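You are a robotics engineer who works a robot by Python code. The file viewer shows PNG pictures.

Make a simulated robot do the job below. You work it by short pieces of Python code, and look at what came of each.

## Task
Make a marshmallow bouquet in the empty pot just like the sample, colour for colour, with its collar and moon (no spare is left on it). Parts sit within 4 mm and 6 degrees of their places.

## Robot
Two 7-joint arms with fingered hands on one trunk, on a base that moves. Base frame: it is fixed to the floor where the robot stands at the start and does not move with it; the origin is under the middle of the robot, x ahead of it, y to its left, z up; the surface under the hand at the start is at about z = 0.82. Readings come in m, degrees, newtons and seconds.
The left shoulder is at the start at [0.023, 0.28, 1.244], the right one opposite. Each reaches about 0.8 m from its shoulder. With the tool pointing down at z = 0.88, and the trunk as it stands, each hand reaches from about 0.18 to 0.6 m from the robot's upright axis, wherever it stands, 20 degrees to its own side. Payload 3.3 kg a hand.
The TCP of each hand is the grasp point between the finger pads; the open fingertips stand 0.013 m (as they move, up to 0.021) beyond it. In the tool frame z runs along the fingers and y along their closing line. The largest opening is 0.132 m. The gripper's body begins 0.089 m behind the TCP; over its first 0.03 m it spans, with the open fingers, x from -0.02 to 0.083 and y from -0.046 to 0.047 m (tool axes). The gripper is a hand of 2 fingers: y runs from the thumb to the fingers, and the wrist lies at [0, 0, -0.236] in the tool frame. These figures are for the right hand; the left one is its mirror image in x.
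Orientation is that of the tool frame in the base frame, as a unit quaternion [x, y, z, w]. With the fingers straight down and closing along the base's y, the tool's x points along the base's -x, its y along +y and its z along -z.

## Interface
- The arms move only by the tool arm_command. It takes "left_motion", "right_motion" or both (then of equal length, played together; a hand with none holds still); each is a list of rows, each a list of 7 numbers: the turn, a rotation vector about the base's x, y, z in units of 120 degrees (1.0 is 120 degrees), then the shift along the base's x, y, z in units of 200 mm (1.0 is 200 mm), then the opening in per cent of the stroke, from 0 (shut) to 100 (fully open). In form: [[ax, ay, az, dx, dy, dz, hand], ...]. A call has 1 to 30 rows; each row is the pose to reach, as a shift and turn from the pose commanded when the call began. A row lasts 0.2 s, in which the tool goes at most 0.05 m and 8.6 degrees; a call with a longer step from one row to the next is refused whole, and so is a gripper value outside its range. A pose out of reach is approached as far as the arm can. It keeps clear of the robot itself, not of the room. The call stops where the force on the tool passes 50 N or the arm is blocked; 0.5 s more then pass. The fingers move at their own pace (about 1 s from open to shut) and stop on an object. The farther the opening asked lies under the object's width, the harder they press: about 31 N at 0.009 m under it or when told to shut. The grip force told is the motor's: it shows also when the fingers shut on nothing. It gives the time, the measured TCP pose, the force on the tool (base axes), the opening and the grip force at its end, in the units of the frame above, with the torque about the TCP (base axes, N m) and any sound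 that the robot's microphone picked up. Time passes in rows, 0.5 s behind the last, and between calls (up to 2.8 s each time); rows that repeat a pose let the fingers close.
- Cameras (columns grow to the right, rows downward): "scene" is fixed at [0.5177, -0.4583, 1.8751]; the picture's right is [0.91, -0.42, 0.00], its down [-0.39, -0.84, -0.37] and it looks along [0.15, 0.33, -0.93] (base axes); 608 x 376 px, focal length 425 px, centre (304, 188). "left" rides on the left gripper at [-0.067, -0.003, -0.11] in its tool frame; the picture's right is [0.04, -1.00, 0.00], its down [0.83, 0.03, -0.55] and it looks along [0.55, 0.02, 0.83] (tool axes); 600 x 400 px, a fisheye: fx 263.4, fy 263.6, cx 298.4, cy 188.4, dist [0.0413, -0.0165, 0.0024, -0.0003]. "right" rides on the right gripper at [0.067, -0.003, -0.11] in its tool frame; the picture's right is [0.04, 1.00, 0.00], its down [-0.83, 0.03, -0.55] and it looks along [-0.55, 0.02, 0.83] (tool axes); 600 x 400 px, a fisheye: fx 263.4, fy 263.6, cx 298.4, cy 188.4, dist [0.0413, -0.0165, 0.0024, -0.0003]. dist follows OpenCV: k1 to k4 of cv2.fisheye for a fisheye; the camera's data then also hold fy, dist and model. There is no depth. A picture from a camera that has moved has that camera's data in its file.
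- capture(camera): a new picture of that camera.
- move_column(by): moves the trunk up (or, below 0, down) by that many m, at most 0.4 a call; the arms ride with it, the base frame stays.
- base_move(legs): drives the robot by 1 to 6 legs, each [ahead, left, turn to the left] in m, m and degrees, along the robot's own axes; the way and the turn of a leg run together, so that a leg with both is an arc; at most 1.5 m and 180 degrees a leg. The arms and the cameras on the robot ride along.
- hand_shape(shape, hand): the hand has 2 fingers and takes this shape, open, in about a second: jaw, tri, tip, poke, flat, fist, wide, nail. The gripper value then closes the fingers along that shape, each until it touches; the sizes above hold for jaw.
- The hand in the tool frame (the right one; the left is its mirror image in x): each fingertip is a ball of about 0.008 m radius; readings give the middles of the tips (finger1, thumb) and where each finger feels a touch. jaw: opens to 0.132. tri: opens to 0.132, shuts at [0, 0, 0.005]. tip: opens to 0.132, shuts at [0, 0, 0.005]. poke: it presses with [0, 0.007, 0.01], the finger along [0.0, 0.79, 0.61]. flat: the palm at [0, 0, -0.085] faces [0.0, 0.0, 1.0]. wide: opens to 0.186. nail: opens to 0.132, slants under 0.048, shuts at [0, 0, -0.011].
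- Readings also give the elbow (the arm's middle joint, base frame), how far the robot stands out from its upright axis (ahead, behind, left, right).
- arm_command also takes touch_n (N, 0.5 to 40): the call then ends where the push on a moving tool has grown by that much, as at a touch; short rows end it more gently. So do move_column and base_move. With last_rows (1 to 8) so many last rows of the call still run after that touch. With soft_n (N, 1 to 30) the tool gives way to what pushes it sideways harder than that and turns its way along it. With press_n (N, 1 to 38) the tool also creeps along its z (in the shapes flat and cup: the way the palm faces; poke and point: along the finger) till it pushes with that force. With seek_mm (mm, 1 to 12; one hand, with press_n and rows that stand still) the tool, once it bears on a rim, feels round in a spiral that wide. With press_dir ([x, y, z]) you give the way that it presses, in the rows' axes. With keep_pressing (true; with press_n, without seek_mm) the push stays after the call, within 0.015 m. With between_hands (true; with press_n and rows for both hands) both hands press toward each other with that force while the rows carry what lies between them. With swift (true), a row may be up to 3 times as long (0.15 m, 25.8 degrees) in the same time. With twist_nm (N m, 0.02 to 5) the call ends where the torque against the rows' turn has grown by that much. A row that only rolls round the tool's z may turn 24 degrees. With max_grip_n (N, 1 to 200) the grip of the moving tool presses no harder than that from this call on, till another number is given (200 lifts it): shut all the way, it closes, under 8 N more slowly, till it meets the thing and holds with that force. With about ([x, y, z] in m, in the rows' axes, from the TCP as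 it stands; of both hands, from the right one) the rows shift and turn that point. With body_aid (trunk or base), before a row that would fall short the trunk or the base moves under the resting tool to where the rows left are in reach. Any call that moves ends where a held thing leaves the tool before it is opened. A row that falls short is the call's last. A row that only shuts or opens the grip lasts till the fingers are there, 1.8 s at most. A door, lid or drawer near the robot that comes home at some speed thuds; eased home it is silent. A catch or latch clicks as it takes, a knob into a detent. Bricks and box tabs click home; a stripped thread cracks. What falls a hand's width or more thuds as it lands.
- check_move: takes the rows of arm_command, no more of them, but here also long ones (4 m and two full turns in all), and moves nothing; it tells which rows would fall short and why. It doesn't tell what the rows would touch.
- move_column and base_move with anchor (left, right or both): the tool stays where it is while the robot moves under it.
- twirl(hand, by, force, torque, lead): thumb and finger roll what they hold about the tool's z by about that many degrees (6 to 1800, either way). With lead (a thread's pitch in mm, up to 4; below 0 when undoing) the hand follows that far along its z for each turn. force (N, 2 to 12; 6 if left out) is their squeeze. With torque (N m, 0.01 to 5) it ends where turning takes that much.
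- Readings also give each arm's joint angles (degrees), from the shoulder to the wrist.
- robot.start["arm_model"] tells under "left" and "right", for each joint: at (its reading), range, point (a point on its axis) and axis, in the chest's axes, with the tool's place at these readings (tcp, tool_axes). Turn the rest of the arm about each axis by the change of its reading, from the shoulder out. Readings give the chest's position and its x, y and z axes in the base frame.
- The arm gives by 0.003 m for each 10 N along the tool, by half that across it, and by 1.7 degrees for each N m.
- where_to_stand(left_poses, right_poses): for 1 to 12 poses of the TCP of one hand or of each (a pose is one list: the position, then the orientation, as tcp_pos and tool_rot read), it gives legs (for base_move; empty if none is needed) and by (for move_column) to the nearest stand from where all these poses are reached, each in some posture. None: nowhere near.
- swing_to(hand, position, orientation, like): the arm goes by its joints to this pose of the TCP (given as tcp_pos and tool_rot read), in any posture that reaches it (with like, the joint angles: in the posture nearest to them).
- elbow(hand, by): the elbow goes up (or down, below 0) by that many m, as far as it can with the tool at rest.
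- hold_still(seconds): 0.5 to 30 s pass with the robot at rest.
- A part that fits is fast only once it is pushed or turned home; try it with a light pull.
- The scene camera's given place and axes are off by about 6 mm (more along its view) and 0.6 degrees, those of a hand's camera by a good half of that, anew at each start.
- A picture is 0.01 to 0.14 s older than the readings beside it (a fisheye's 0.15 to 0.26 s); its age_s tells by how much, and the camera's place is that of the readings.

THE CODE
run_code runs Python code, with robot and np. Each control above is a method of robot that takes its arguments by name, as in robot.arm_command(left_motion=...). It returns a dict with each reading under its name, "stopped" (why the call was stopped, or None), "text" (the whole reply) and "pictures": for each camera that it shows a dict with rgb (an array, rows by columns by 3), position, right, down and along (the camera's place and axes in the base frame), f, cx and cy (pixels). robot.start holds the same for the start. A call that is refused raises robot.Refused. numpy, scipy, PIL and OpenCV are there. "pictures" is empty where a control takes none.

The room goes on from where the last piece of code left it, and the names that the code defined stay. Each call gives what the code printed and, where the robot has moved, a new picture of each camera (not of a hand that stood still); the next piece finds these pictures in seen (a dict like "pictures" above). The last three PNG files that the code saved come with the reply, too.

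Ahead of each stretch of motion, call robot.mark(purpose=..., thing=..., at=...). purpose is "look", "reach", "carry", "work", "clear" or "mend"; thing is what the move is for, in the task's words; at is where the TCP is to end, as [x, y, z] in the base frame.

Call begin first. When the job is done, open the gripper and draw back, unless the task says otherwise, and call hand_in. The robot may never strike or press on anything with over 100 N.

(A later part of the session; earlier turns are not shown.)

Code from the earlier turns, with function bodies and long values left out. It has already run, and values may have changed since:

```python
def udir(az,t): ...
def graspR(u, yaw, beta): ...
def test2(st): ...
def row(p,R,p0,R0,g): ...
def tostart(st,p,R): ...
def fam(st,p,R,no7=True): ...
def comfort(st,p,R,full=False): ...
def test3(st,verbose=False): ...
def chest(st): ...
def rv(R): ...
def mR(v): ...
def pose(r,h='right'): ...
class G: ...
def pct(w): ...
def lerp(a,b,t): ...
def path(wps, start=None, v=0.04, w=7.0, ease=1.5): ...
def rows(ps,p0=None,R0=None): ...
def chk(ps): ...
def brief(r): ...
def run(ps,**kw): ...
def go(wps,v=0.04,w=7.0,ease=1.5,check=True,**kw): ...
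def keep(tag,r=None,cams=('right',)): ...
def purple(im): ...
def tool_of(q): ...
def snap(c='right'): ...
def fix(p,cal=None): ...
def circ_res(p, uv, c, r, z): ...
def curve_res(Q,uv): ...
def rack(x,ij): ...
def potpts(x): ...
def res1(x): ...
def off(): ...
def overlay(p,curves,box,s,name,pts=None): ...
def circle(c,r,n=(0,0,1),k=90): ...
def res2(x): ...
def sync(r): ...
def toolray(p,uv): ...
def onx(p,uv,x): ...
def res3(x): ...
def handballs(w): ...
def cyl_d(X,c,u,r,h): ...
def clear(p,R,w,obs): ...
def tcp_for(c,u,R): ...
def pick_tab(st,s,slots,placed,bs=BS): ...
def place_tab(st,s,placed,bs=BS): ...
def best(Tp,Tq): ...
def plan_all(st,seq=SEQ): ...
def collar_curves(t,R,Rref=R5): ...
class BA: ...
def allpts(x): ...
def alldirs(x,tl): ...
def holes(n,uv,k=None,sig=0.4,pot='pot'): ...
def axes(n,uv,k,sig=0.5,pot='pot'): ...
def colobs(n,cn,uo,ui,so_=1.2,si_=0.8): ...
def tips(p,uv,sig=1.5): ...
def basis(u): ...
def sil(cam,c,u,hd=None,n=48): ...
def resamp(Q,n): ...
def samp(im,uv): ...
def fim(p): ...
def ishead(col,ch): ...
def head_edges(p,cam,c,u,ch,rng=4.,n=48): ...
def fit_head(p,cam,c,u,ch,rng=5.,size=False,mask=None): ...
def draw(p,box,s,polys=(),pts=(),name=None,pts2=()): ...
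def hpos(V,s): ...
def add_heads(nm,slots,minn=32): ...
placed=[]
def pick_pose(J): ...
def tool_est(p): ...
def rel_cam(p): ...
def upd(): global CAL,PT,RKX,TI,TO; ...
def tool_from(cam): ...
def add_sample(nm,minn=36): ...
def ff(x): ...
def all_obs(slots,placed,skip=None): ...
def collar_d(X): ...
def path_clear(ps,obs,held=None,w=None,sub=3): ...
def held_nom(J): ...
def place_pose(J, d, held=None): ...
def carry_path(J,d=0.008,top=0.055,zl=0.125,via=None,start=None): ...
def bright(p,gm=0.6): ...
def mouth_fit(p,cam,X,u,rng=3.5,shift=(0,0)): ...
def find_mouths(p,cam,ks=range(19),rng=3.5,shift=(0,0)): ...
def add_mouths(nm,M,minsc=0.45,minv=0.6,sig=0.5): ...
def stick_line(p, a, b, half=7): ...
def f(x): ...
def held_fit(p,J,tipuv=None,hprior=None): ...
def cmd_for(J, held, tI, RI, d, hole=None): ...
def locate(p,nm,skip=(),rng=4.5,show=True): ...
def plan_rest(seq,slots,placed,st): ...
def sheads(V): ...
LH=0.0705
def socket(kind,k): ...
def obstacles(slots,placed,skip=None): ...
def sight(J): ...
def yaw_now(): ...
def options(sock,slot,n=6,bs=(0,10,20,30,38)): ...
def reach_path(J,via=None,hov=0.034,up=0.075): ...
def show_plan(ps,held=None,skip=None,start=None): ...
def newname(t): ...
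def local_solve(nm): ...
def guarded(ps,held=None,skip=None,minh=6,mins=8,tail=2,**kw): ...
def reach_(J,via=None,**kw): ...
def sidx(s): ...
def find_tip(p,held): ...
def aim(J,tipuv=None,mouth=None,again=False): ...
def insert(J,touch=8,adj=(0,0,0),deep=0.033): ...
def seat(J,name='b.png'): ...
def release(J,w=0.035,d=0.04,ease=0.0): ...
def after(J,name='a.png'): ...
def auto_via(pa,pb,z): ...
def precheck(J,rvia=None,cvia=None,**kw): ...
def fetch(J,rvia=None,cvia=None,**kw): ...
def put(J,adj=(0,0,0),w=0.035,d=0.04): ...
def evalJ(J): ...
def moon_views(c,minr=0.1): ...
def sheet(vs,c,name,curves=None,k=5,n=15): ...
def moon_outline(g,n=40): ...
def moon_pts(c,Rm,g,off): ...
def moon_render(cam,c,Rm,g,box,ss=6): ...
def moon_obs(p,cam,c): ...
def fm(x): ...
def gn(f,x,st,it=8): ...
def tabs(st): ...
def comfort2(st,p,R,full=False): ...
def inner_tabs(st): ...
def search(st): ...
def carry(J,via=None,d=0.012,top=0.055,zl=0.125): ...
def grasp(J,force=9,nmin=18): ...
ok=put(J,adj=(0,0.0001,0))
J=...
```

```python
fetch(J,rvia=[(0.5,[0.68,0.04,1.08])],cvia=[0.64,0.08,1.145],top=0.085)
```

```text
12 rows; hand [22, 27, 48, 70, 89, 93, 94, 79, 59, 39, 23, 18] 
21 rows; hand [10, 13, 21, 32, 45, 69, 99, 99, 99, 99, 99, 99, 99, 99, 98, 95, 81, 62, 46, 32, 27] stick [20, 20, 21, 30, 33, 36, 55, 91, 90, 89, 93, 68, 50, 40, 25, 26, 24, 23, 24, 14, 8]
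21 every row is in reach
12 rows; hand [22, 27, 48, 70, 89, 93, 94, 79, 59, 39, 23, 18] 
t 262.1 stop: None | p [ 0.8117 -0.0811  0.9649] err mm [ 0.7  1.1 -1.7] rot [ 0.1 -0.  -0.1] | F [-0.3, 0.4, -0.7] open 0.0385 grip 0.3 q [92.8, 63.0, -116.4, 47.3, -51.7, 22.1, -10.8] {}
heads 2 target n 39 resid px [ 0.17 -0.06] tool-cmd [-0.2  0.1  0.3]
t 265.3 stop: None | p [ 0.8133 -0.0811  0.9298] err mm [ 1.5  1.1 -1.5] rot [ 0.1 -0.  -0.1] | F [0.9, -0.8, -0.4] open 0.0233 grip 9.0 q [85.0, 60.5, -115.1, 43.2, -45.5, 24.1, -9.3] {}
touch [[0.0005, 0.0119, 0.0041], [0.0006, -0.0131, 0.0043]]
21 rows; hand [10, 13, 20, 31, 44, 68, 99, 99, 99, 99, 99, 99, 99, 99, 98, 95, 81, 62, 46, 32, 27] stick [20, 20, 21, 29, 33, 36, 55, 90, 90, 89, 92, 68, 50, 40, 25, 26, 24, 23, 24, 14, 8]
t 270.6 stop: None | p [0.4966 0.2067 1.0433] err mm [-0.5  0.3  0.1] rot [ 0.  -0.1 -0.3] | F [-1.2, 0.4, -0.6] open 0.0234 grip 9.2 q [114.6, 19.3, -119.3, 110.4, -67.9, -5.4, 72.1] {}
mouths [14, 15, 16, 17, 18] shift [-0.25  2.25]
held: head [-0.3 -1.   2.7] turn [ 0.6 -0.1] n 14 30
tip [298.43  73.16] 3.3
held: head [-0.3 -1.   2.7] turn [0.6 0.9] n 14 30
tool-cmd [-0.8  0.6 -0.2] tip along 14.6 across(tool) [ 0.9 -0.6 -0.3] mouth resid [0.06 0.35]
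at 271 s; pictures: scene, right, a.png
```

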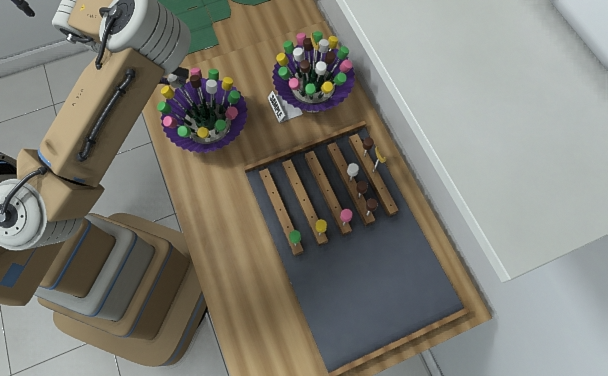

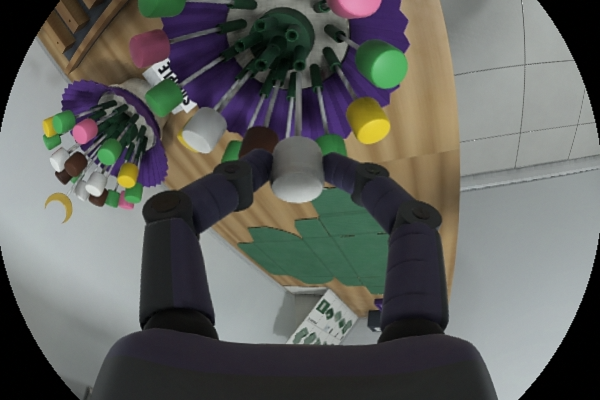

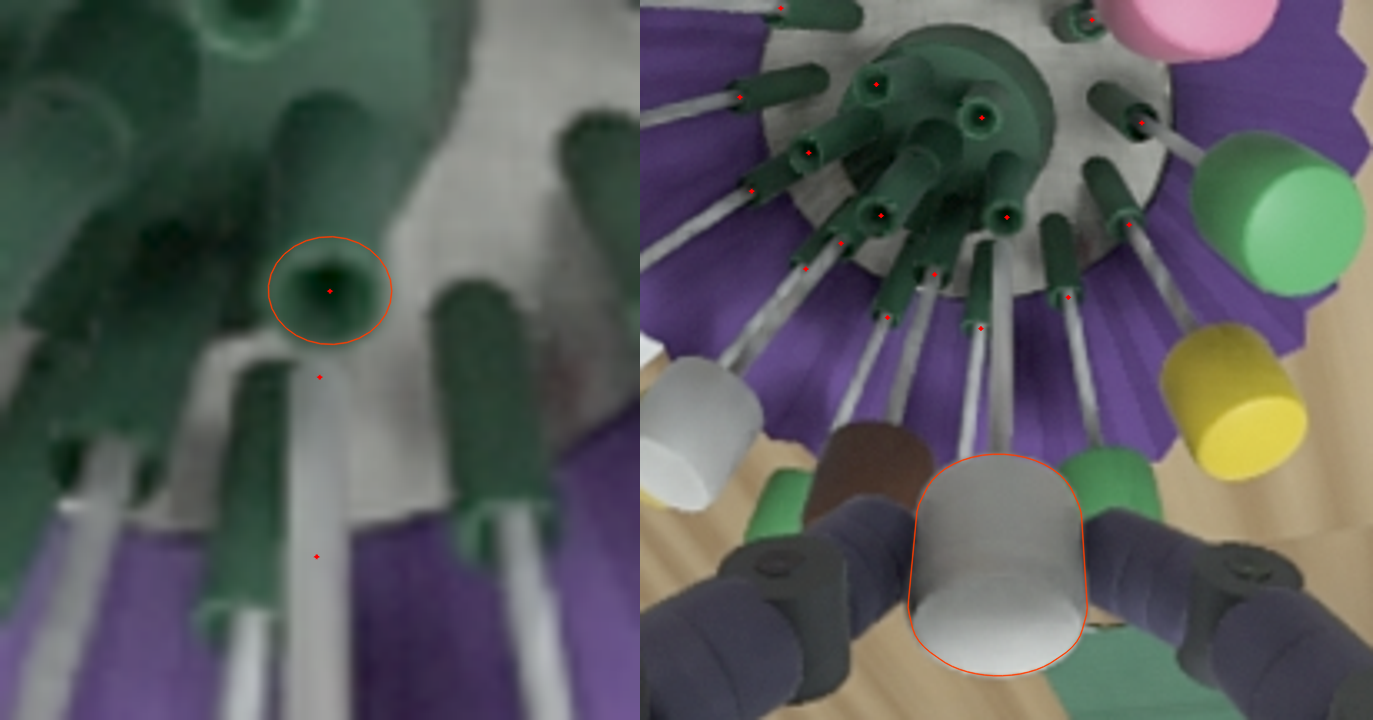

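```python
ok=put(J,adj=(0,-0.0003,0))
if ok:
    J=options(('i',3),(3,0),6,bs=(10,20,30,38)); evalJ(J)
```

```text
t 273.5 stop: stopped in row 10 (right hand): the force on the tool changed by as much as was asked; the commanded pose now lies on the row's line, as far along as the tool got | p [0.5042 0.1997 1.0032] err mm [0. 0. 0.] rot [0. 0. 0.] | F [-0.7, 0.7, 1.7] open 0.022 grip 8.5 q [108.8, 21.2, -121.6, 110.2, -64.7, -12.7, 70.4] {}
depth 26.8 F along 1.9 [[0.0002, 0.0131, 0.0052], [0.0004, -0.0132, 0.004]]
mouths [15, 16, 17, 18] shift [ 0.    -1.625]
head over mouth 71.1 across [ 0.9 -0.6  0.2] slip [-0.3  0.7 -0.2]
t 275.6 stop: None | p [0.4988 0.2053 1.0413] err mm [ 0.1  0.3 -1.2] rot [0. 0. 0.] | F [-0.5, 0.5, -0.4] open 0.0357 grip 0.1 q [113.7, 20.8, -118.2, 111.5, -68.3, -7.2, 72.0] {}
rests: outward 4.6 tangent -1.5 15
('i', 3) (3, 0) [95.6, 20.0, 220.0, 300.0, 18.0, 22.0, 13.4, 9.8, 20.9]
('i', 3) (3, 0) [94.1, 20.0, 220.0, 310.0, 18.0, 26.0, 13.4, 7.6, 20.8]
('i', 3) (3, 0) [92.8, 20.0, 220.0, 290.0, 18.0, 19.0, 13.4, 8.1, 21.2]
('i', 3) (3, 0) [92.3, 20.0, 210.0, 300.0, 16.0, 22.0, 8.6, 9.8, 20.9]
('i', 3) (3, 0) [90.8, 20.0, 210.0, 310.0, 16.0, 26.0, 8.6, 7.6, 20.8]
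('i', 3) (3, 0) [89.5, 20.0, 210.0, 290.0, 16.0, 19.0, 8.6, 8.1, 21.2]
20 220 300 pick clr 13.0 place clr 8.8 sight 20.9 [(20, [89, 74, -127, 42, -39, 33, -8]), (14, [119, 73, -130, 36, -70, 26, -28]), (21, [118, 48, -110, 123, -63, 4, 0]), (26, [104, 48, -112, 118, -57, -6, -9])]
at 276 s; pictures: scene, right, b.png, a.png
```

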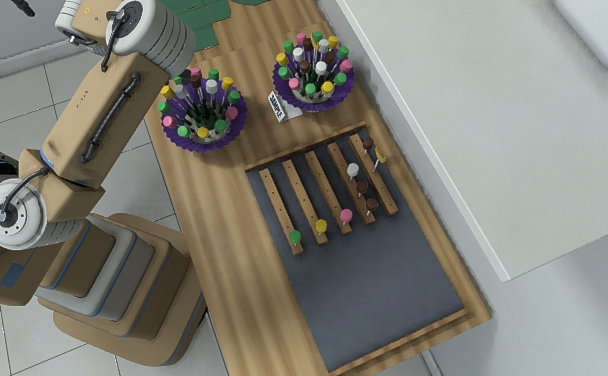

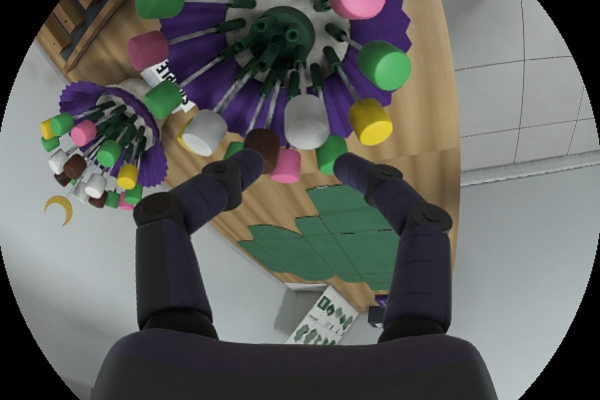

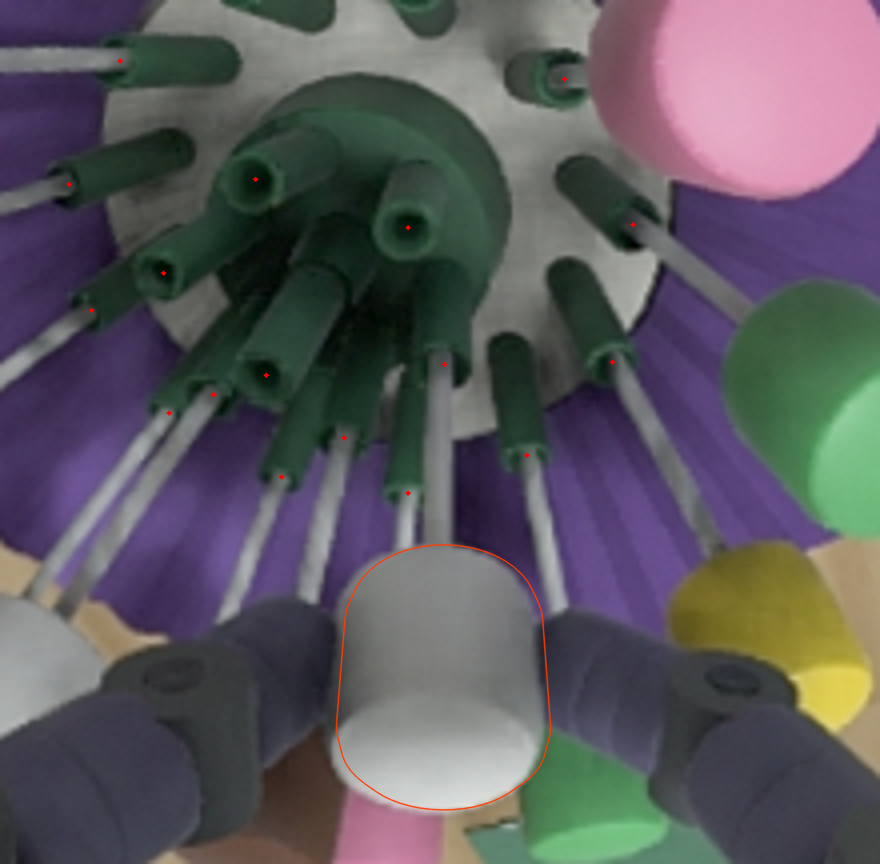

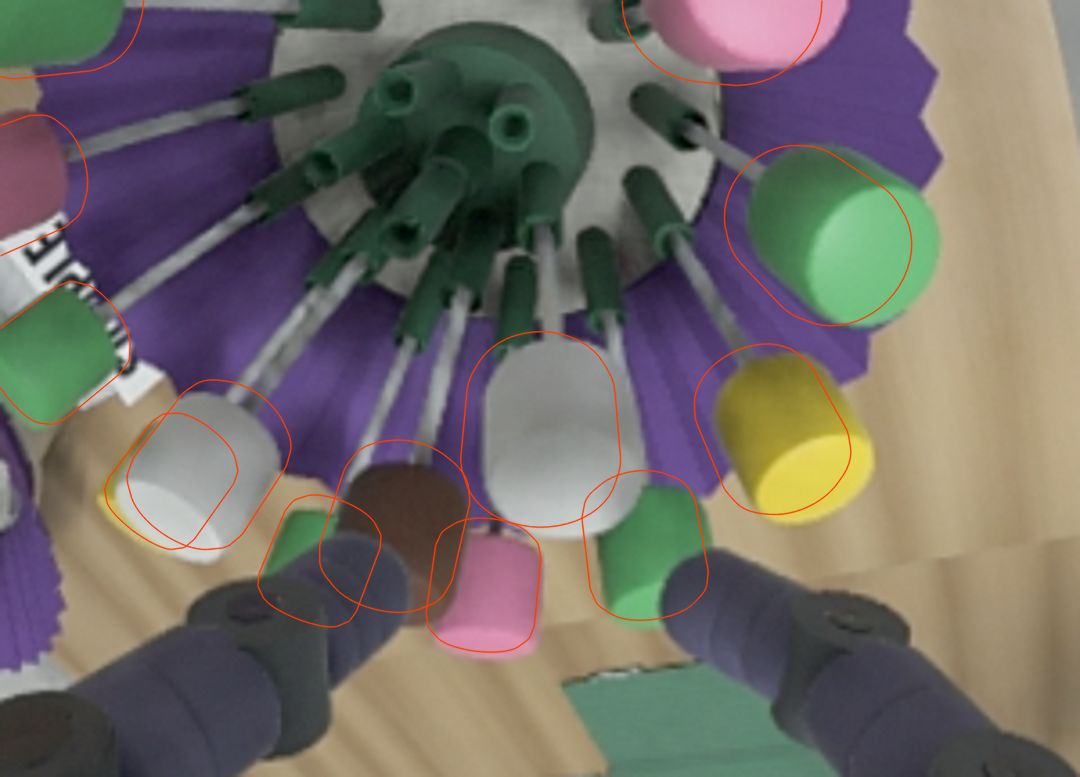

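```python
print(J, pick_pose(J)[2], place_pose(J,0.075)[0])
for rv_,cv,top in [([(0.25,[0.55,0.11,1.085]),(0.7,[0.72,-0.13,1.06])],[0.6,0.0,1.125],0.075),([(0.3,[0.56,0.1,1.09])],[0.56,0.05,1.125],0.075)]:
    print(precheck(J,rv_,cv,top=top))
```

```text
{'slot': (3, 0), 'sock': ('i', 3), 'b': 20, 'y1': 220, 'y2': 300} [ 0.8079 -0.2314  0.9326] [0.4747 0.1565 1.1051]
16 rows; hand [18, 22, 43, 73, 74, 82, 99, 99, 99, 99, 99, 80, 60, 39, 23, 18] 
22 rows; hand [15, 16, 18, 29, 54, 85, 99, 99, 99, 99, 99, 99, 99, 99, 99, 99, 99, 87, 63, 46, 32, 27] stick [21, 21, 23, 31, 35, 29, 26, 39, 67, 91, 99, 99, 99, 73, 42, 23, 22, 37, 24, 24, 14, 8]
24 every row is in reach
True
16 rows; hand [18, 22, 43, 71, 74, 79, 92, 99, 99, 99, 85, 68, 57, 39, 23, 18] 
22 rows; hand [15, 16, 18, 30, 55, 86, 99, 99, 99, 99, 99, 99, 99, 99, 99, 99, 99, 88, 63, 46, 32, 27] stick [21, 21, 23, 31, 35, 28, 26, 39, 67, 92, 99, 99, 99, 66, 40, 25, 27, 38, 24, 24, 14, 8]
24 every row is in reach
True
at 276 s; pictures: scene
```

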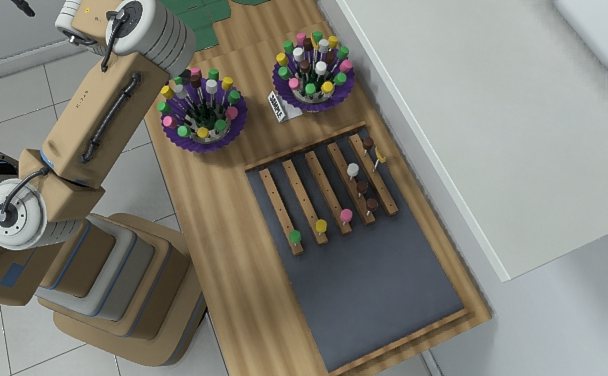

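```python
fetch(J,rvia=[(0.3,[0.56,0.1,1.09])],cvia=[0.56,0.05,1.125],top=0.075)
```

```text
16 rows; hand [18, 22, 43, 71, 74, 79, 92, 99, 99, 99, 85, 68, 57, 39, 23, 18] 
22 rows; hand [15, 16, 18, 30, 55, 86, 99, 99, 99, 99, 99, 99, 99, 99, 99, 99, 99, 88, 63, 46, 32, 27] stick [21, 21, 23, 31, 35, 28, 26, 39, 67, 92, 99, 99, 99, 66, 40, 25, 27, 38, 24, 24, 14, 8]
24 every row is in reach
16 rows; hand [18, 22, 43, 71, 74, 79, 92, 99, 99, 99, 85, 68, 57, 39, 23, 18] 
t 280.0 stop: None | p [ 0.8087 -0.2284  0.9661] err mm [ 0.8  3.  -0.5] rot [0.1 0.  0.7] | F [0.1, 0.1, -0.8] open 0.0382 grip 0.0 q [97.7, 75.9, -127.9, 44.3, -47.2, 29.1, -13.5] {}
heads 2 target n 29 resid px [-0.08  0.17] tool-cmd [ 0.4  1.9 -0.6]
t 282.8 stop: None | p [ 0.8066 -0.2318  0.9313] err mm [-1.2  1.2 -1. ] rot [-0.  -0.   0.5] | F [0.1, -1.0, -0.8] open 0.0224 grip 9.0 q [86.6, 74.5, -125.7, 43.0, -37.6, 31.5, -8.0] {}
touch [[-0.0004, 0.0138, 0.0054], [-0.0001, -0.0132, 0.0044]]
22 rows; hand [17, 17, 20, 31, 55, 87, 99, 99, 99, 99, 99, 99, 99, 99, 99, 99, 99, 88, 63, 46, 32, 27] stick [23, 23, 24, 32, 37, 30, 27, 39, 67, 92, 99, 99, 99, 66, 40, 25, 27, 38, 24, 24, 14, 8]
t 287.5 stop: None | p [0.485  0.1596 1.0437] err mm [-1.3 -0.2  0.5] rot [-0.1  0.2  0.3] | F [0.7, -0.1, 0.2] open 0.0216 grip 9.4 q [111.3, 47.3, -114.0, 121.1, -57.9, -1.8, -4.1] {}
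mouths [15, 16, 17, 18] shift [-2.    -2.875]
held: head [-0.1 -0.5  4.2] turn [ 1.1 -0. ] n 30 29
tip [298.07  72.36] 1.89
held: head [-0.1 -0.5  4.2] turn [1.2 1. ] n 30 29
tool-cmd [-2.5  0.1  2.4] tip along 15.9 across(tool) [-0.8  0.2  0.3] mouth resid [-0.23 -0.57]
at 288 s; pictures: scene, right, a.png
```

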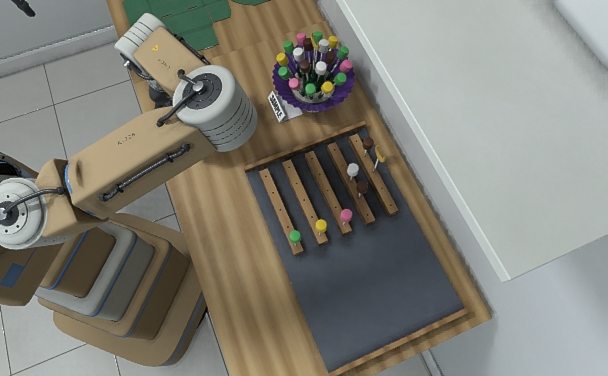

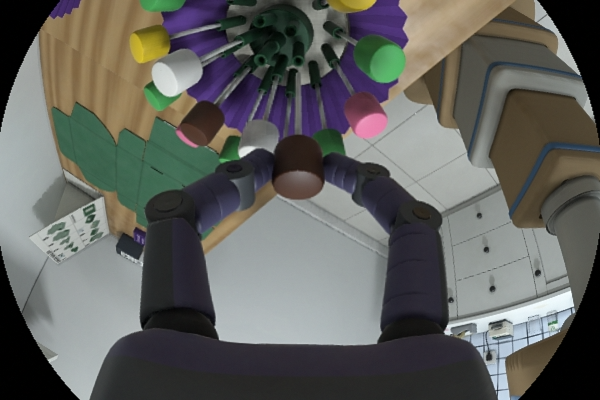

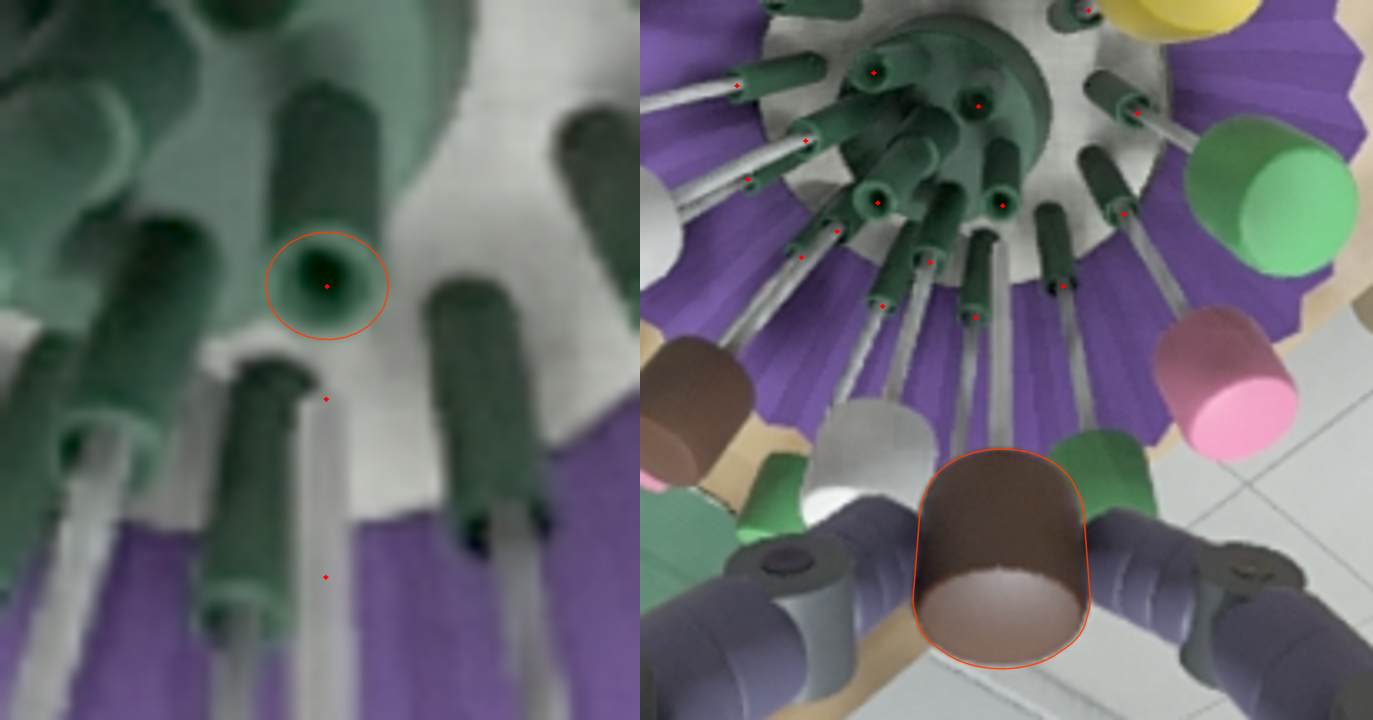

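```python
ok=put(J,adj=(0,-0.0001,0))
if ok:
    J=options(('i',4),(3,2),6,bs=(10,20,30,38)); evalJ(J)
    for rv_,cv,top in [([(0.3,[0.56,0.07,1.085])],[0.62,0.0,1.12],0.075)]:
        print(precheck(J,rv_,cv,top=top))
```

```text
t 290.3 stop: stopped in row 10 (right hand): the force on the tool changed by as much as was asked; the commanded pose now lies on the row's line, as far along as the tool got | p [0.4944 0.1627 1.0022] err mm [0. 0. 0.] rot [0. 0. 0.] | F [-0.4, -0.5, -0.2] open 0.0204 grip 8.8 q [104.4, 47.6, -115.4, 116.5, -53.3, -5.3, -10.1] {}
depth 26.7 F along -0.1 [[-0.0005, 0.0112, 0.0043], [0.0001, -0.0136, 0.0043]]
mouths [16, 17, 18] shift [0.75 0.75]
head over mouth 72.1 across [0.8 2.8 0.3] slip [-1.7 -1.8 -0.9]
t 293.0 stop: None | p [0.4866 0.1605 1.043 ] err mm [-0.5 -0.1  1.5] rot [0. 0. 0.] | F [0.4, 0.1, -0.7] open 0.0369 grip 0.0 q [109.8, 48.3, -112.5, 120.0, -58.2, -1.2, -5.6] {}
rests: outward 2.8 tangent -1.4 31
('i', 4) (3, 2) [99.2, 20.0, 230.0, 290.0, 22.0, 24.0, 9.5, 14.9, 15.6]
('i', 4) (3, 2) [98.6, 20.0, 230.0, 300.0, 22.0, 27.0, 9.5, 15.5, 14.0]
('i', 4) (3, 2) [98.0, 20.0, 230.0, 310.0, 22.0, 30.0, 9.5, 13.5, 14.9]
('i', 4) (3, 2) [97.7, 20.0, 230.0, 280.0, 22.0, 20.0, 9.5, 10.6, 14.4]
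('i', 4) (3, 2) [97.4, 20.0, 230.0, 320.0, 22.0, 28.0, 9.5, 10.4, 18.1]
('i', 4) (3, 2) [96.8, 20.0, 230.0, 330.0, 22.0, 27.0, 9.5, 8.2, 21.9]
20 230 290 pick clr 9.2 place clr 14.2 sight 15.6 [(23, [90, 66, -124, 45, -42, 29, -11]), (18, [116, 67, -129, 46, -66, 26, -21]), (22, [108, 69, -101, 122, -62, 7, -9]), (28, [86, 66, -92, 116, -56, -2, -18])]
14 rows; hand [19, 26, 52, 68, 78, 87, 99, 99, 99, 73, 57, 38, 22, 18] 
19 rows; hand [9, 13, 21, 32, 41, 61, 92, 99, 99, 99, 99, 99, 99, 99, 88, 64, 47, 33, 29] stick [20, 20, 21, 30, 34, 38, 58, 94, 99, 99, 99, 70, 37, 17, 18, 24, 24, 14, 8]
21 every row is in reach
True
at 293 s; pictures: scene, right, b.png, a.png
```

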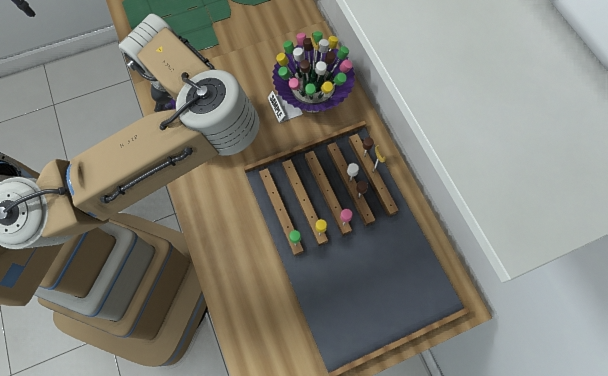

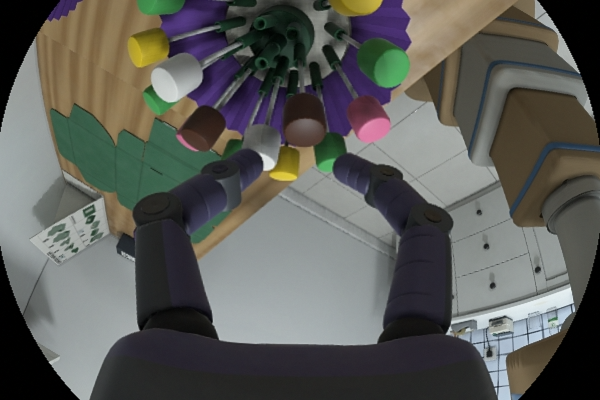

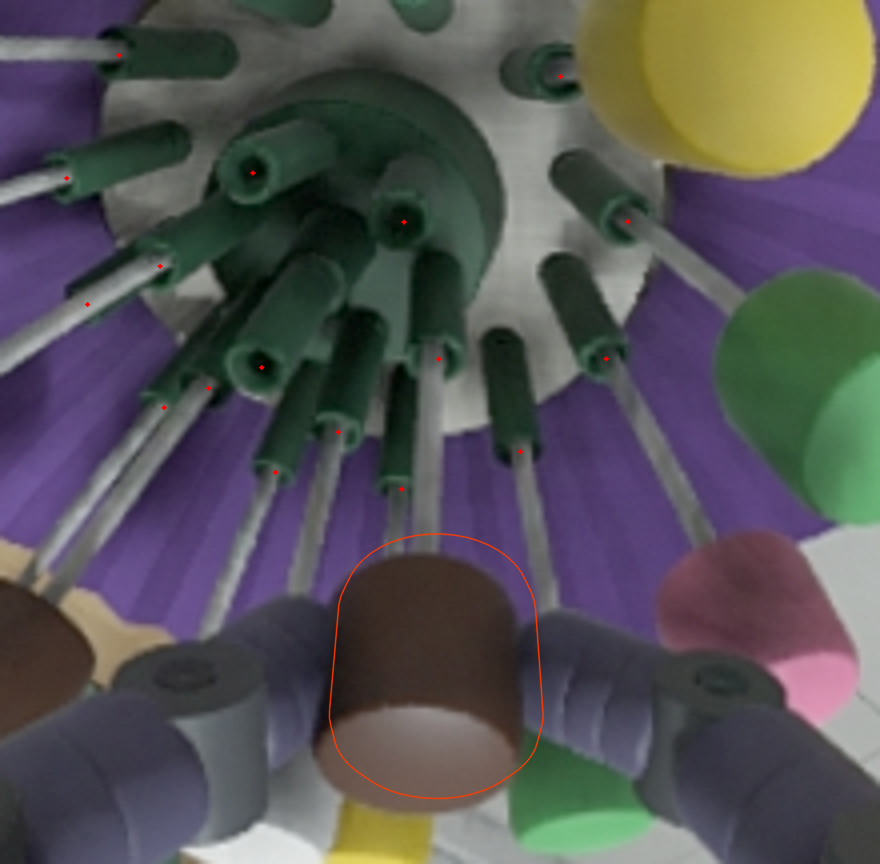

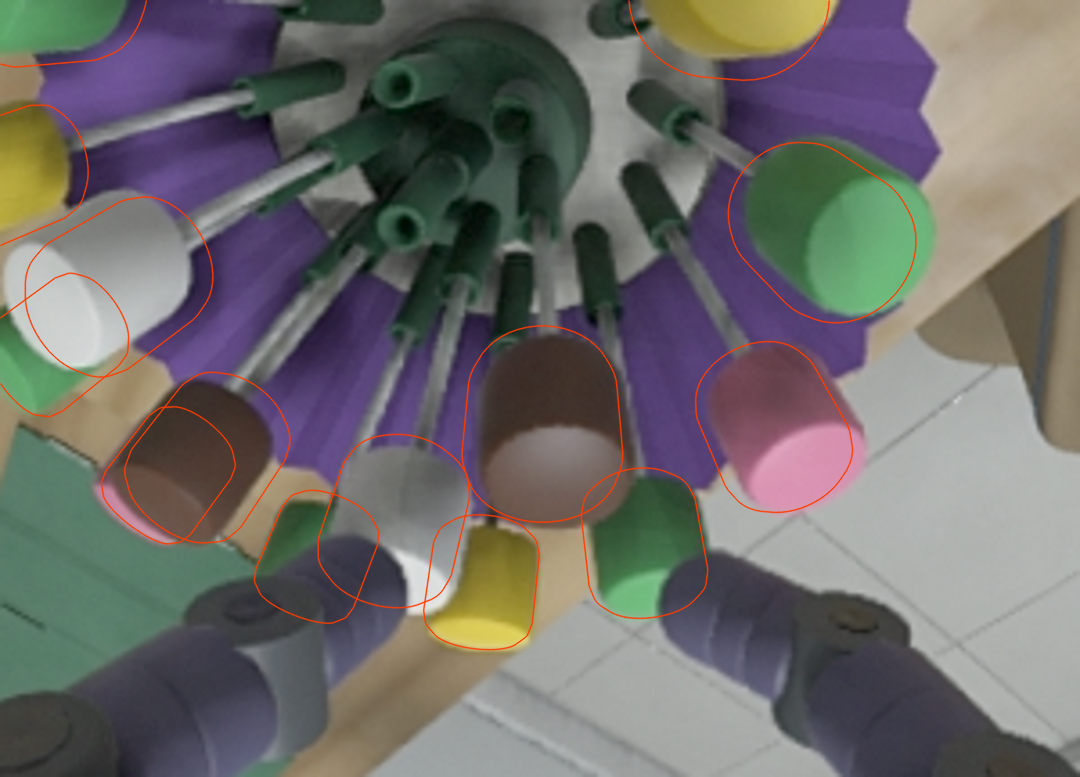

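```python
fetch(J,rvia=[(0.3,[0.56,0.07,1.085])],cvia=[0.6,0.03,1.13],top=0.08)
```

```text
14 rows; hand [19, 26, 52, 68, 78, 87, 99, 99, 99, 73, 57, 38, 22, 18] 
19 rows; hand [9, 13, 21, 33, 41, 63, 95, 99, 99, 99, 99, 99, 99, 99, 86, 64, 48, 33, 29] stick [20, 20, 22, 31, 34, 39, 62, 99, 99, 99, 99, 68, 40, 25, 27, 24, 24, 14, 8]
21 every row is in reach
14 rows; hand [19, 26, 52, 68, 78, 87, 99, 99, 99, 73, 57, 38, 22, 18] 
t 296.8 stop: None | p [ 0.8098 -0.1329  0.9673] err mm [ 0.2 -0.8  0.7] rot [ 0.2 -0.   0.4] | F [-0.8, 0.0, 0.1] open 0.0398 grip 0.1 q [93.8, 68.5, -118.8, 47.1, -50.8, 24.9, -16.0] {}
heads 3 target n 32 resid px [-0.2  -0.16] tool-cmd [-0.7 -1.8  2. ]
t 299.6 stop: None | p [ 0.8113 -0.1294  0.9303] err mm [0.8 0.5 0.6] rot [0.1 0.1 0.1] | F [-0.2, 0.0, 0.3] open 0.023 grip 8.5 q [86.6, 65.2, -122.3, 43.7, -40.7, 29.1, -10.1] {}
touch [[0.0, 0.0117, 0.0036], [-0.0001, -0.0138, 0.0042]]
19 rows; hand [10, 14, 21, 32, 40, 61, 93, 99, 99, 99, 99, 99, 99, 99, 86, 64, 48, 33, 29] stick [22, 22, 23, 31, 37, 41, 63, 99, 99, 99, 99, 68, 40, 25, 27, 24, 24, 14, 8]
t 303.9 stop: None | p [0.5211 0.1261 1.0441] err mm [ 0.7 -0.3  1. ] rot [-0.1  0.3  0.1] | F [0.6, 0.6, 0.1] open 0.0226 grip 8.5 q [110.0, 65.8, -115.7, 119.8, -49.7, 3.2, -11.6] {}
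mouths [16, 17, 18] shift [ 0.75 -1.25]
held: head [ 0.6 -0.8  5. ] turn [ 0.6 -0. ] n None 29
tip [298.76  71.42] 3.96
held: head [ 0.8 -0.8  5.4] turn [0.6 0.8] n None 29
tool-cmd [-0.1 -1.6  2.9] tip along 14.7 across(tool) [ 1.5 -0.3 -0.5] mouth resid [0.02 0.16]
at 304 s; pictures: scene, right, a.png
```

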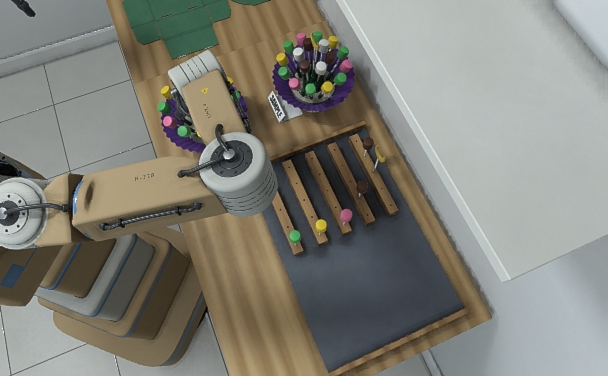

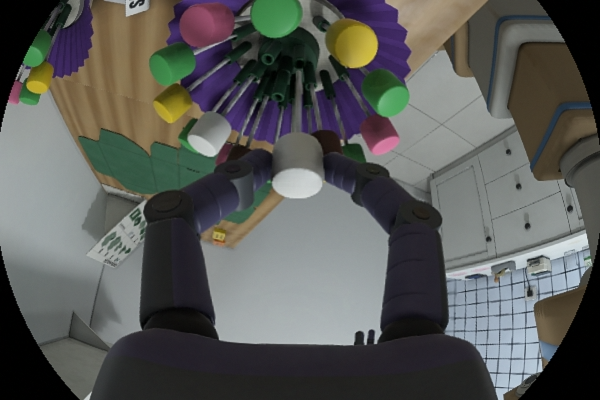

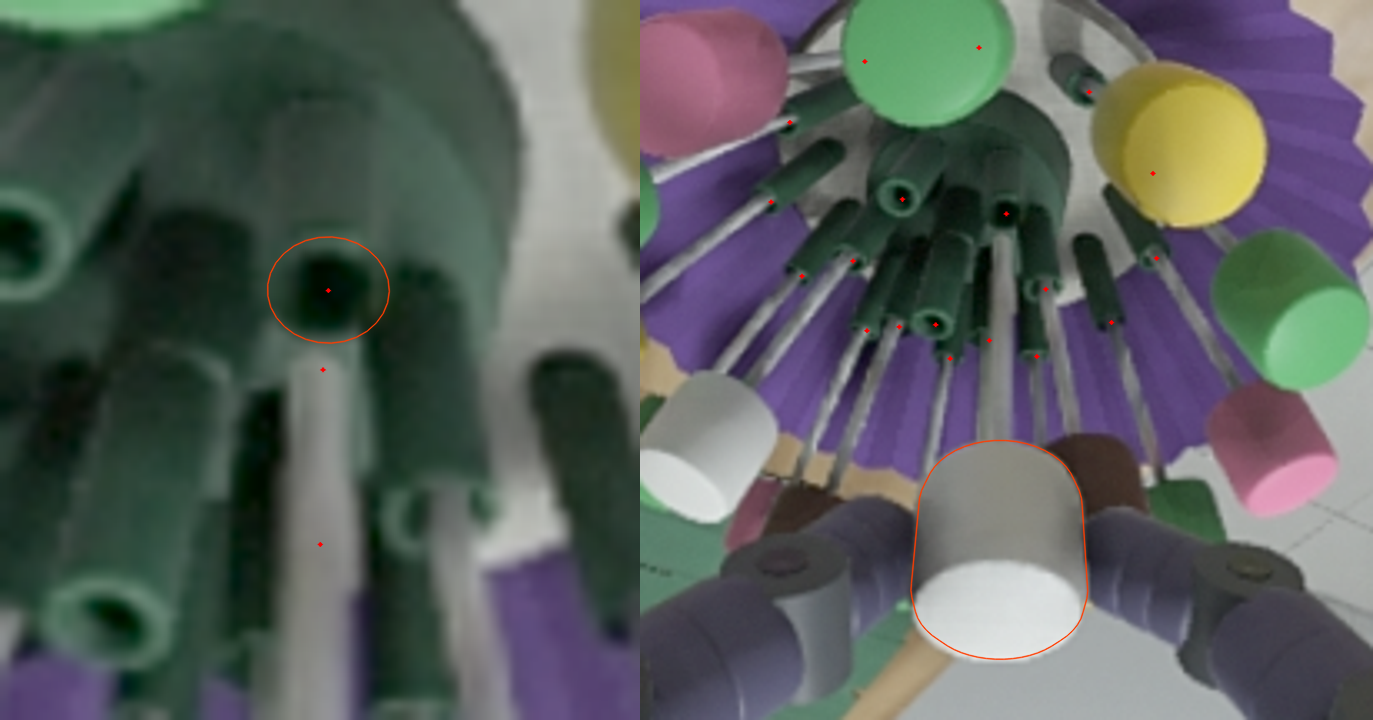

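```python
ok=put(J,adj=(0,0.0001,0))
if ok:
    J=options(('i',5),(3,1),8,bs=(10,20,30,38)); evalJ(J)
    for rv_,cv,top in [([(0.3,[0.59,0.04,1.08])],[0.63,0.02,1.125],0.08)]:
        print(precheck(J,rv_,cv,top=top))
```

```text
t 306.8 stop: stopped in row 10 (right hand): the force on the tool changed by as much as was asked; the commanded pose now lies on the row's line, as far along as the tool got | p [0.5218 0.135  1.0028] err mm [0. 0. 0.] rot [0. 0. 0.] | F [0.4, -0.5, 1.5] open 0.0227 grip 8.8 q [102.1, 63.6, -116.8, 116.2, -43.0, -0.9, -15.7] {}
depth 27.5 F along 1.5 [[-0.0002, 0.0128, 0.0043], [0.0, -0.0122, 0.0034]]
mouths [17, 18] shift [2.25 0.75]
head over mouth 70.7 across [-1.4  0.7  0.1] slip [-0.9  0.9 -0.5]
t 309.1 stop: None | p [0.5195 0.1268 1.0418] err mm [-0.4 -0.8 -0.3] rot [0. 0. 0.] | F [-0.2, -0.6, -0.1] open 0.0355 grip 0.0 q [108.0, 66.5, -113.8, 120.1, -49.8, 2.4, -12.1] {}
rests: outward 4.1 tangent -0.4 18
('i', 5) (3, 1) [99.6, 20.0, 220.0, 230.0, 21.0, 27.0, 50.0, 7.4, 7.4]
('i', 5) (3, 1) [99.1, 20.0, 220.0, 240.0, 21.0, 28.0, 50.0, 7.5, 12.3]
('i', 5) (3, 1) [97.6, 20.0, 230.0, 230.0, 18.0, 27.0, 49.6, 7.4, 7.4]
('i', 5) (3, 1) [97.2, 20.0, 230.0, 240.0, 18.0, 28.0, 49.6, 7.5, 12.3]
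('i', 5) (3, 1) [96.5, 20.0, 210.0, 230.0, 18.0, 27.0, 50.0, 7.4, 7.4]
('i', 5) (3, 1) [96.1, 20.0, 210.0, 240.0, 18.0, 28.0, 50.0, 7.5, 12.3]
('i', 5) (3, 1) [95.2, 20.0, 200.0, 230.0, 18.0, 27.0, 48.4, 7.4, 7.4]
('i', 5) (3, 1) [94.7, 20.0, 190.0, 230.0, 19.0, 27.0, 41.2, 7.4, 7.4]
20 220 230 pick clr 50.0 place clr 7.3 sight 7.4 [(22, [81, 73, -106, 44, -50, 21, -13]), (16, [122, 73, -131, 49, -68, 20, -16]), (26, [123, 56, -121, 114, -58, 4, 55]), (30, [107, 55, -117, 112, -53, -7, 52])]
14 rows; hand [20, 28, 48, 74, 90, 99, 99, 99, 98, 70, 56, 38, 22, 18] 
20 rows; hand [54, 57, 56, 56, 61, 76, 95, 99, 99, 99, 99, 99, 99, 99, 99, 81, 63, 47, 35, 31] stick [52, 52, 52, 52, 57, 66, 69, 88, 99, 99, 99, 99, 67, 38, 24, 24, 24, 24, 13, 8]
22 every row is in reach
True
at 309 s; pictures: scene, right, b.png, a.png
```

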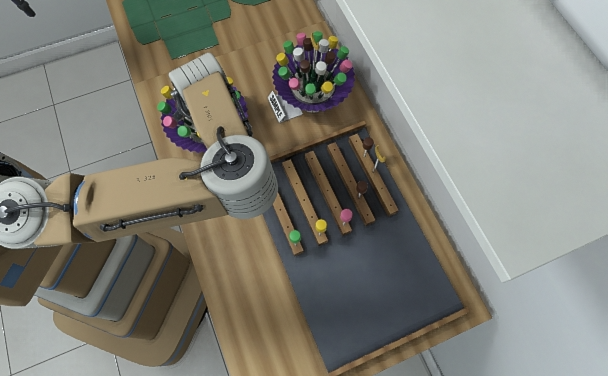

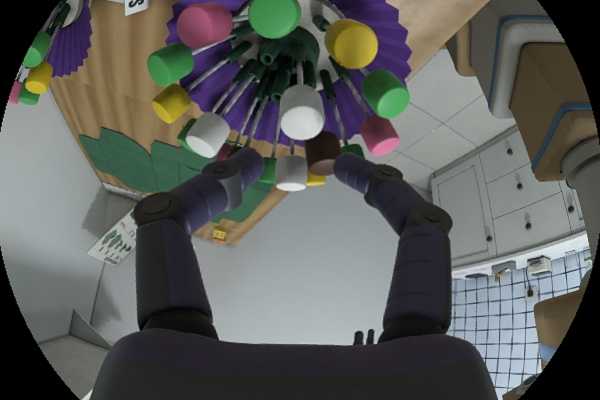

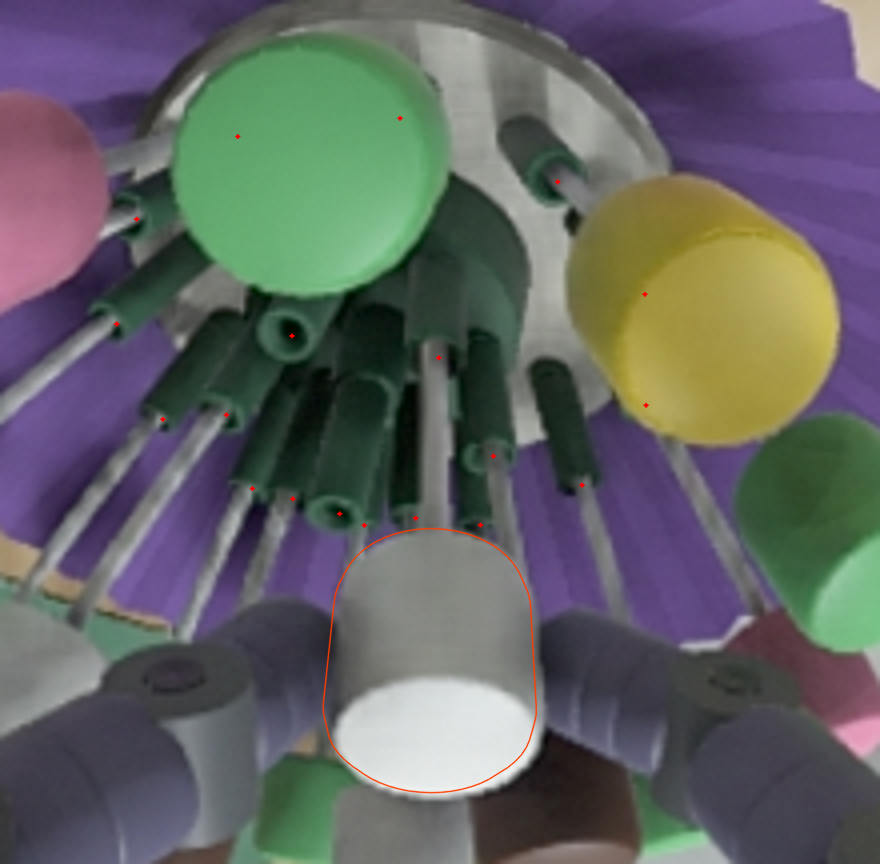

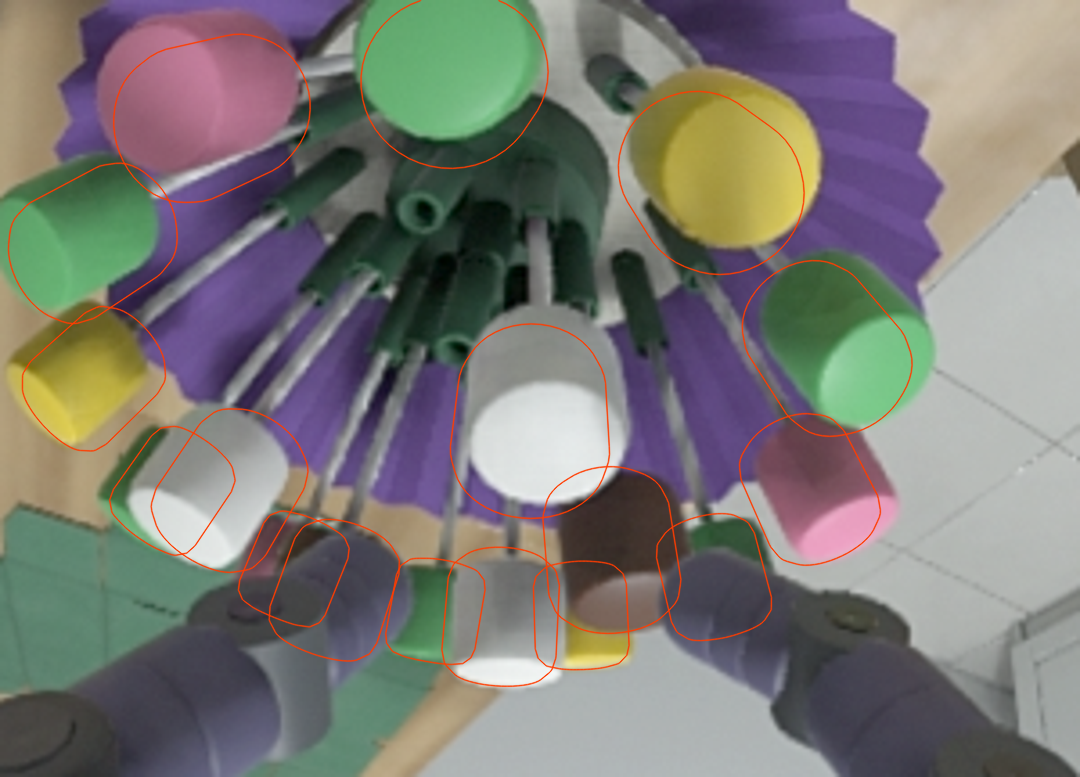

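```python
for b in (20,30):
    for y2 in (200,210,220,230,240,250,260,270):
        evalJ(dict(J,b=b,y2=y2))
```

```text
20 220 200 pick clr 50.0 place clr 6.0 sight -7.6 [(22, [81, 73, -106, 44, -50, 21, -13]), (16, [122, 73, -131, 49, -68, 20, -16]), (21, [126, 45, -125, 113, -63, 3, 93]), (24, [112, 43, -123, 112, -58, -8, 93])]
20 220 210 pick clr 50.0 place clr 9.6 sight -4.6 [(22, [81, 73, -106, 44, -50, 21, -13]), (16, [122, 73, -131, 49, -68, 20, -16]), (22, [125, 49, -123, 114, -62, 3, 81]), (27, [110, 48, -120, 113, -57, -9, 79])]
20 220 220 pick clr 50.0 place clr 7.9 sight 1.8 [(22, [81, 73, -106, 44, -50, 21, -13]), (16, [122, 73, -131, 49, -68, 20, -16]), (24, [124, 53, -122, 114, -60, 3, 68]), (28, [107, 52, -117, 113, -56, -9, 66])]
20 220 230 pick clr 50.0 place clr 7.3 sight 7.4 [(22, [81, 73, -106, 44, -50, 21, -13]), (16, [122, 73, -131, 49, -68, 20, -16]), (26, [123, 56, -121, 114, -58, 4, 55]), (30, [107, 55, -117, 112, -53, -7, 52])]
20 220 240 pick clr 50.0 place clr 8.1 sight 12.3 [(22, [81, 73, -106, 44, -50, 21, -13]), (16, [122, 73, -131, 49, -68, 20, -16]), (27, [121, 59, -120, 112, -57, 7, 42]), (32, [104, 58, -115, 111, -51, -4, 39])]
20 220 250 pick clr 50.0 place clr 2.7 sight 17.1 [(22, [81, 73, -106, 44, -50, 21, -13]), (16, [122, 73, -131, 49, -68, 20, -16]), (28, [121, 60, -119, 110, -56, 11, 29]), (34, [103, 60, -113, 109, -50, 1, 26])]
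20 220 260 pick clr 50.0 place clr -2.4 sight 14.6 [(22, [81, 73, -106, 44, -50, 21, -13]), (16, [122, 73, -131, 49, -68, 20, -16]), (28, [118, 61, -117, 107, -56, 15, 16]), (34, [101, 61, -111, 106, -50, 5, 13])]
20 220 270 pick clr 50.0 place clr -6.3 sight 14.1 [(22, [81, 73, -106, 44, -50, 21, -13]), (16, [122, 73, -131, 49, -68, 20, -16]), (28, [117, 61, -116, 103, -56, 19, 4]), (34, [100, 60, -110, 102, -50, 10, 1])]
30 220 200 pick clr 37.5 place clr 5.9 sight -12.3 [(23, [18, 72, -9, 50, -60, -2, -36]), (10, [36, 84, -19, 59, -74, 0, -25]), (20, [127, 43, -127, 123, -63, -11, 103]), (22, [110, 42, -123, 120, -62, -24, 102])]
30 220 210 pick clr 37.5 place clr 9.8 sight -5.9 [(23, [18, 72, -9, 50, -60, -2, -36]), (10, [36, 84, -19, 59, -74, 0, -25]), (19, [122, 52, -119, 125, -64, -13, 88]), (22, [103, 51, -113, 122, -62, -27, 85])]
30 220 220 pick clr 37.5 place clr 8.0 sight 0.6 [(23, [18, 72, -9, 50, -60, -2, -36]), (10, [36, 84, -19, 59, -74, 0, -25]), (19, [115, 60, -110, 125, -64, -13, 71]), (22, [91, 59, -98, 122, -62, -27, 65])]
30 220 230 pick clr 37.5 place clr 6.9 sight 6.6 [(23, [18, 72, -9, 50, -60, -2, -36]), (10, [36, 84, -19, 59, -74, 0, -25]), (20, [107, 66, -101, 124, -63, -11, 55]), (23, [78, 64, -83, 121, -60, -24, 47])]
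30 220 240 pick clr 37.5 place clr 5.2 sight 12.6 [(23, [18, 72, -9, 50, -60, -2, -36]), (10, [36, 84, -19, 59, -74, 0, -25]), (23, [102, 70, -96, 121, -60, -6, 39]), (26, [70, 67, -74, 118, -57, -18, 31])]
30 220 250 pick clr 37.5 place clr -0.1 sight 11.4 [(23, [18, 72, -9, 50, -60, -2, -36]), (10, [36, 84, -19, 59, -74, 0, -25]), (25, [118, 70, -119, 118, -48, 1, 27]), (28, [103, 67, -119, 116, -36, -8, 22])]
30 220 260 pick clr 37.5 place clr -4.9 sight 7.0 [(23, [18, 72, -9, 50, -60, -2, -36]), (10, [36, 84, -19, 59, -74, 0, -25]), (24, [119, 71, -121, 114, -45, 9, 14]), (27, [57, 68, -58, 110, -57, -5, 2])]
30 220 270 pick clr 37.5 place clr -7.8 sight 6.1 [(23, [18, 72, -9, 50, -60, -2, -36]), (10, [36, 84, -19, 59, -74, 0, -25]), (25, [118, 70, -122, 109, -44, 17, 2]), (27, [61, 68, -64, 105, -56, 4, -10])]
at 309 s; pictures: none, as the robot has not moved
```

```python
def lean_obs(placed):
    o=[]
    for s in placed:
        if s=='moon': continue
        t,u=socket(*s); az=np.degrees(np.arctan2(u[1],u[0])); tl=np.degrees(np.arccos(u[2]))+3.0
        u2=udir(az,tl); t2=t+0.0008*udir(az,90)
        o.append((t2+LH*u2,u2,0.0132,0.0135))
    return o
for y2 in (220,225,230,233,236,240,245):
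    J2=dict(J,y2=y2); pe,Re=place_pose(J2,-0.026); t,u=socket(*J['sock'])
    print(y2,[round(min(clear(pe+d*u,Re,w,lean_obs(placed)) for d in (0,0.005,0.01))*1e3,1) for w in (0.023,0.033,0.035)], round(sight(J2)*1e3,1))
```

```text
220 [np.float64(12.4), np.float64(8.5), np.float64(7.8)] 1.8
225 [np.float64(11.8), np.float64(8.0), np.float64(7.3)] 4.8
230 [np.float64(11.5), np.float64(7.9), np.float64(7.1)] 7.4
233 [np.float64(10.9), np.float64(7.9), np.float64(7.2)] 8.9
236 [np.float64(9.4), np.float64(8.2), np.float64(7.4)] 10.3
240 [np.float64(7.4), np.float64(8.2), np.float64(8.0)] 12.3
245 [np.float64(5.0), np.float64(5.4), np.float64(5.5)] 14.7
at 309 s; pictures: none, as the robot has not moved
```

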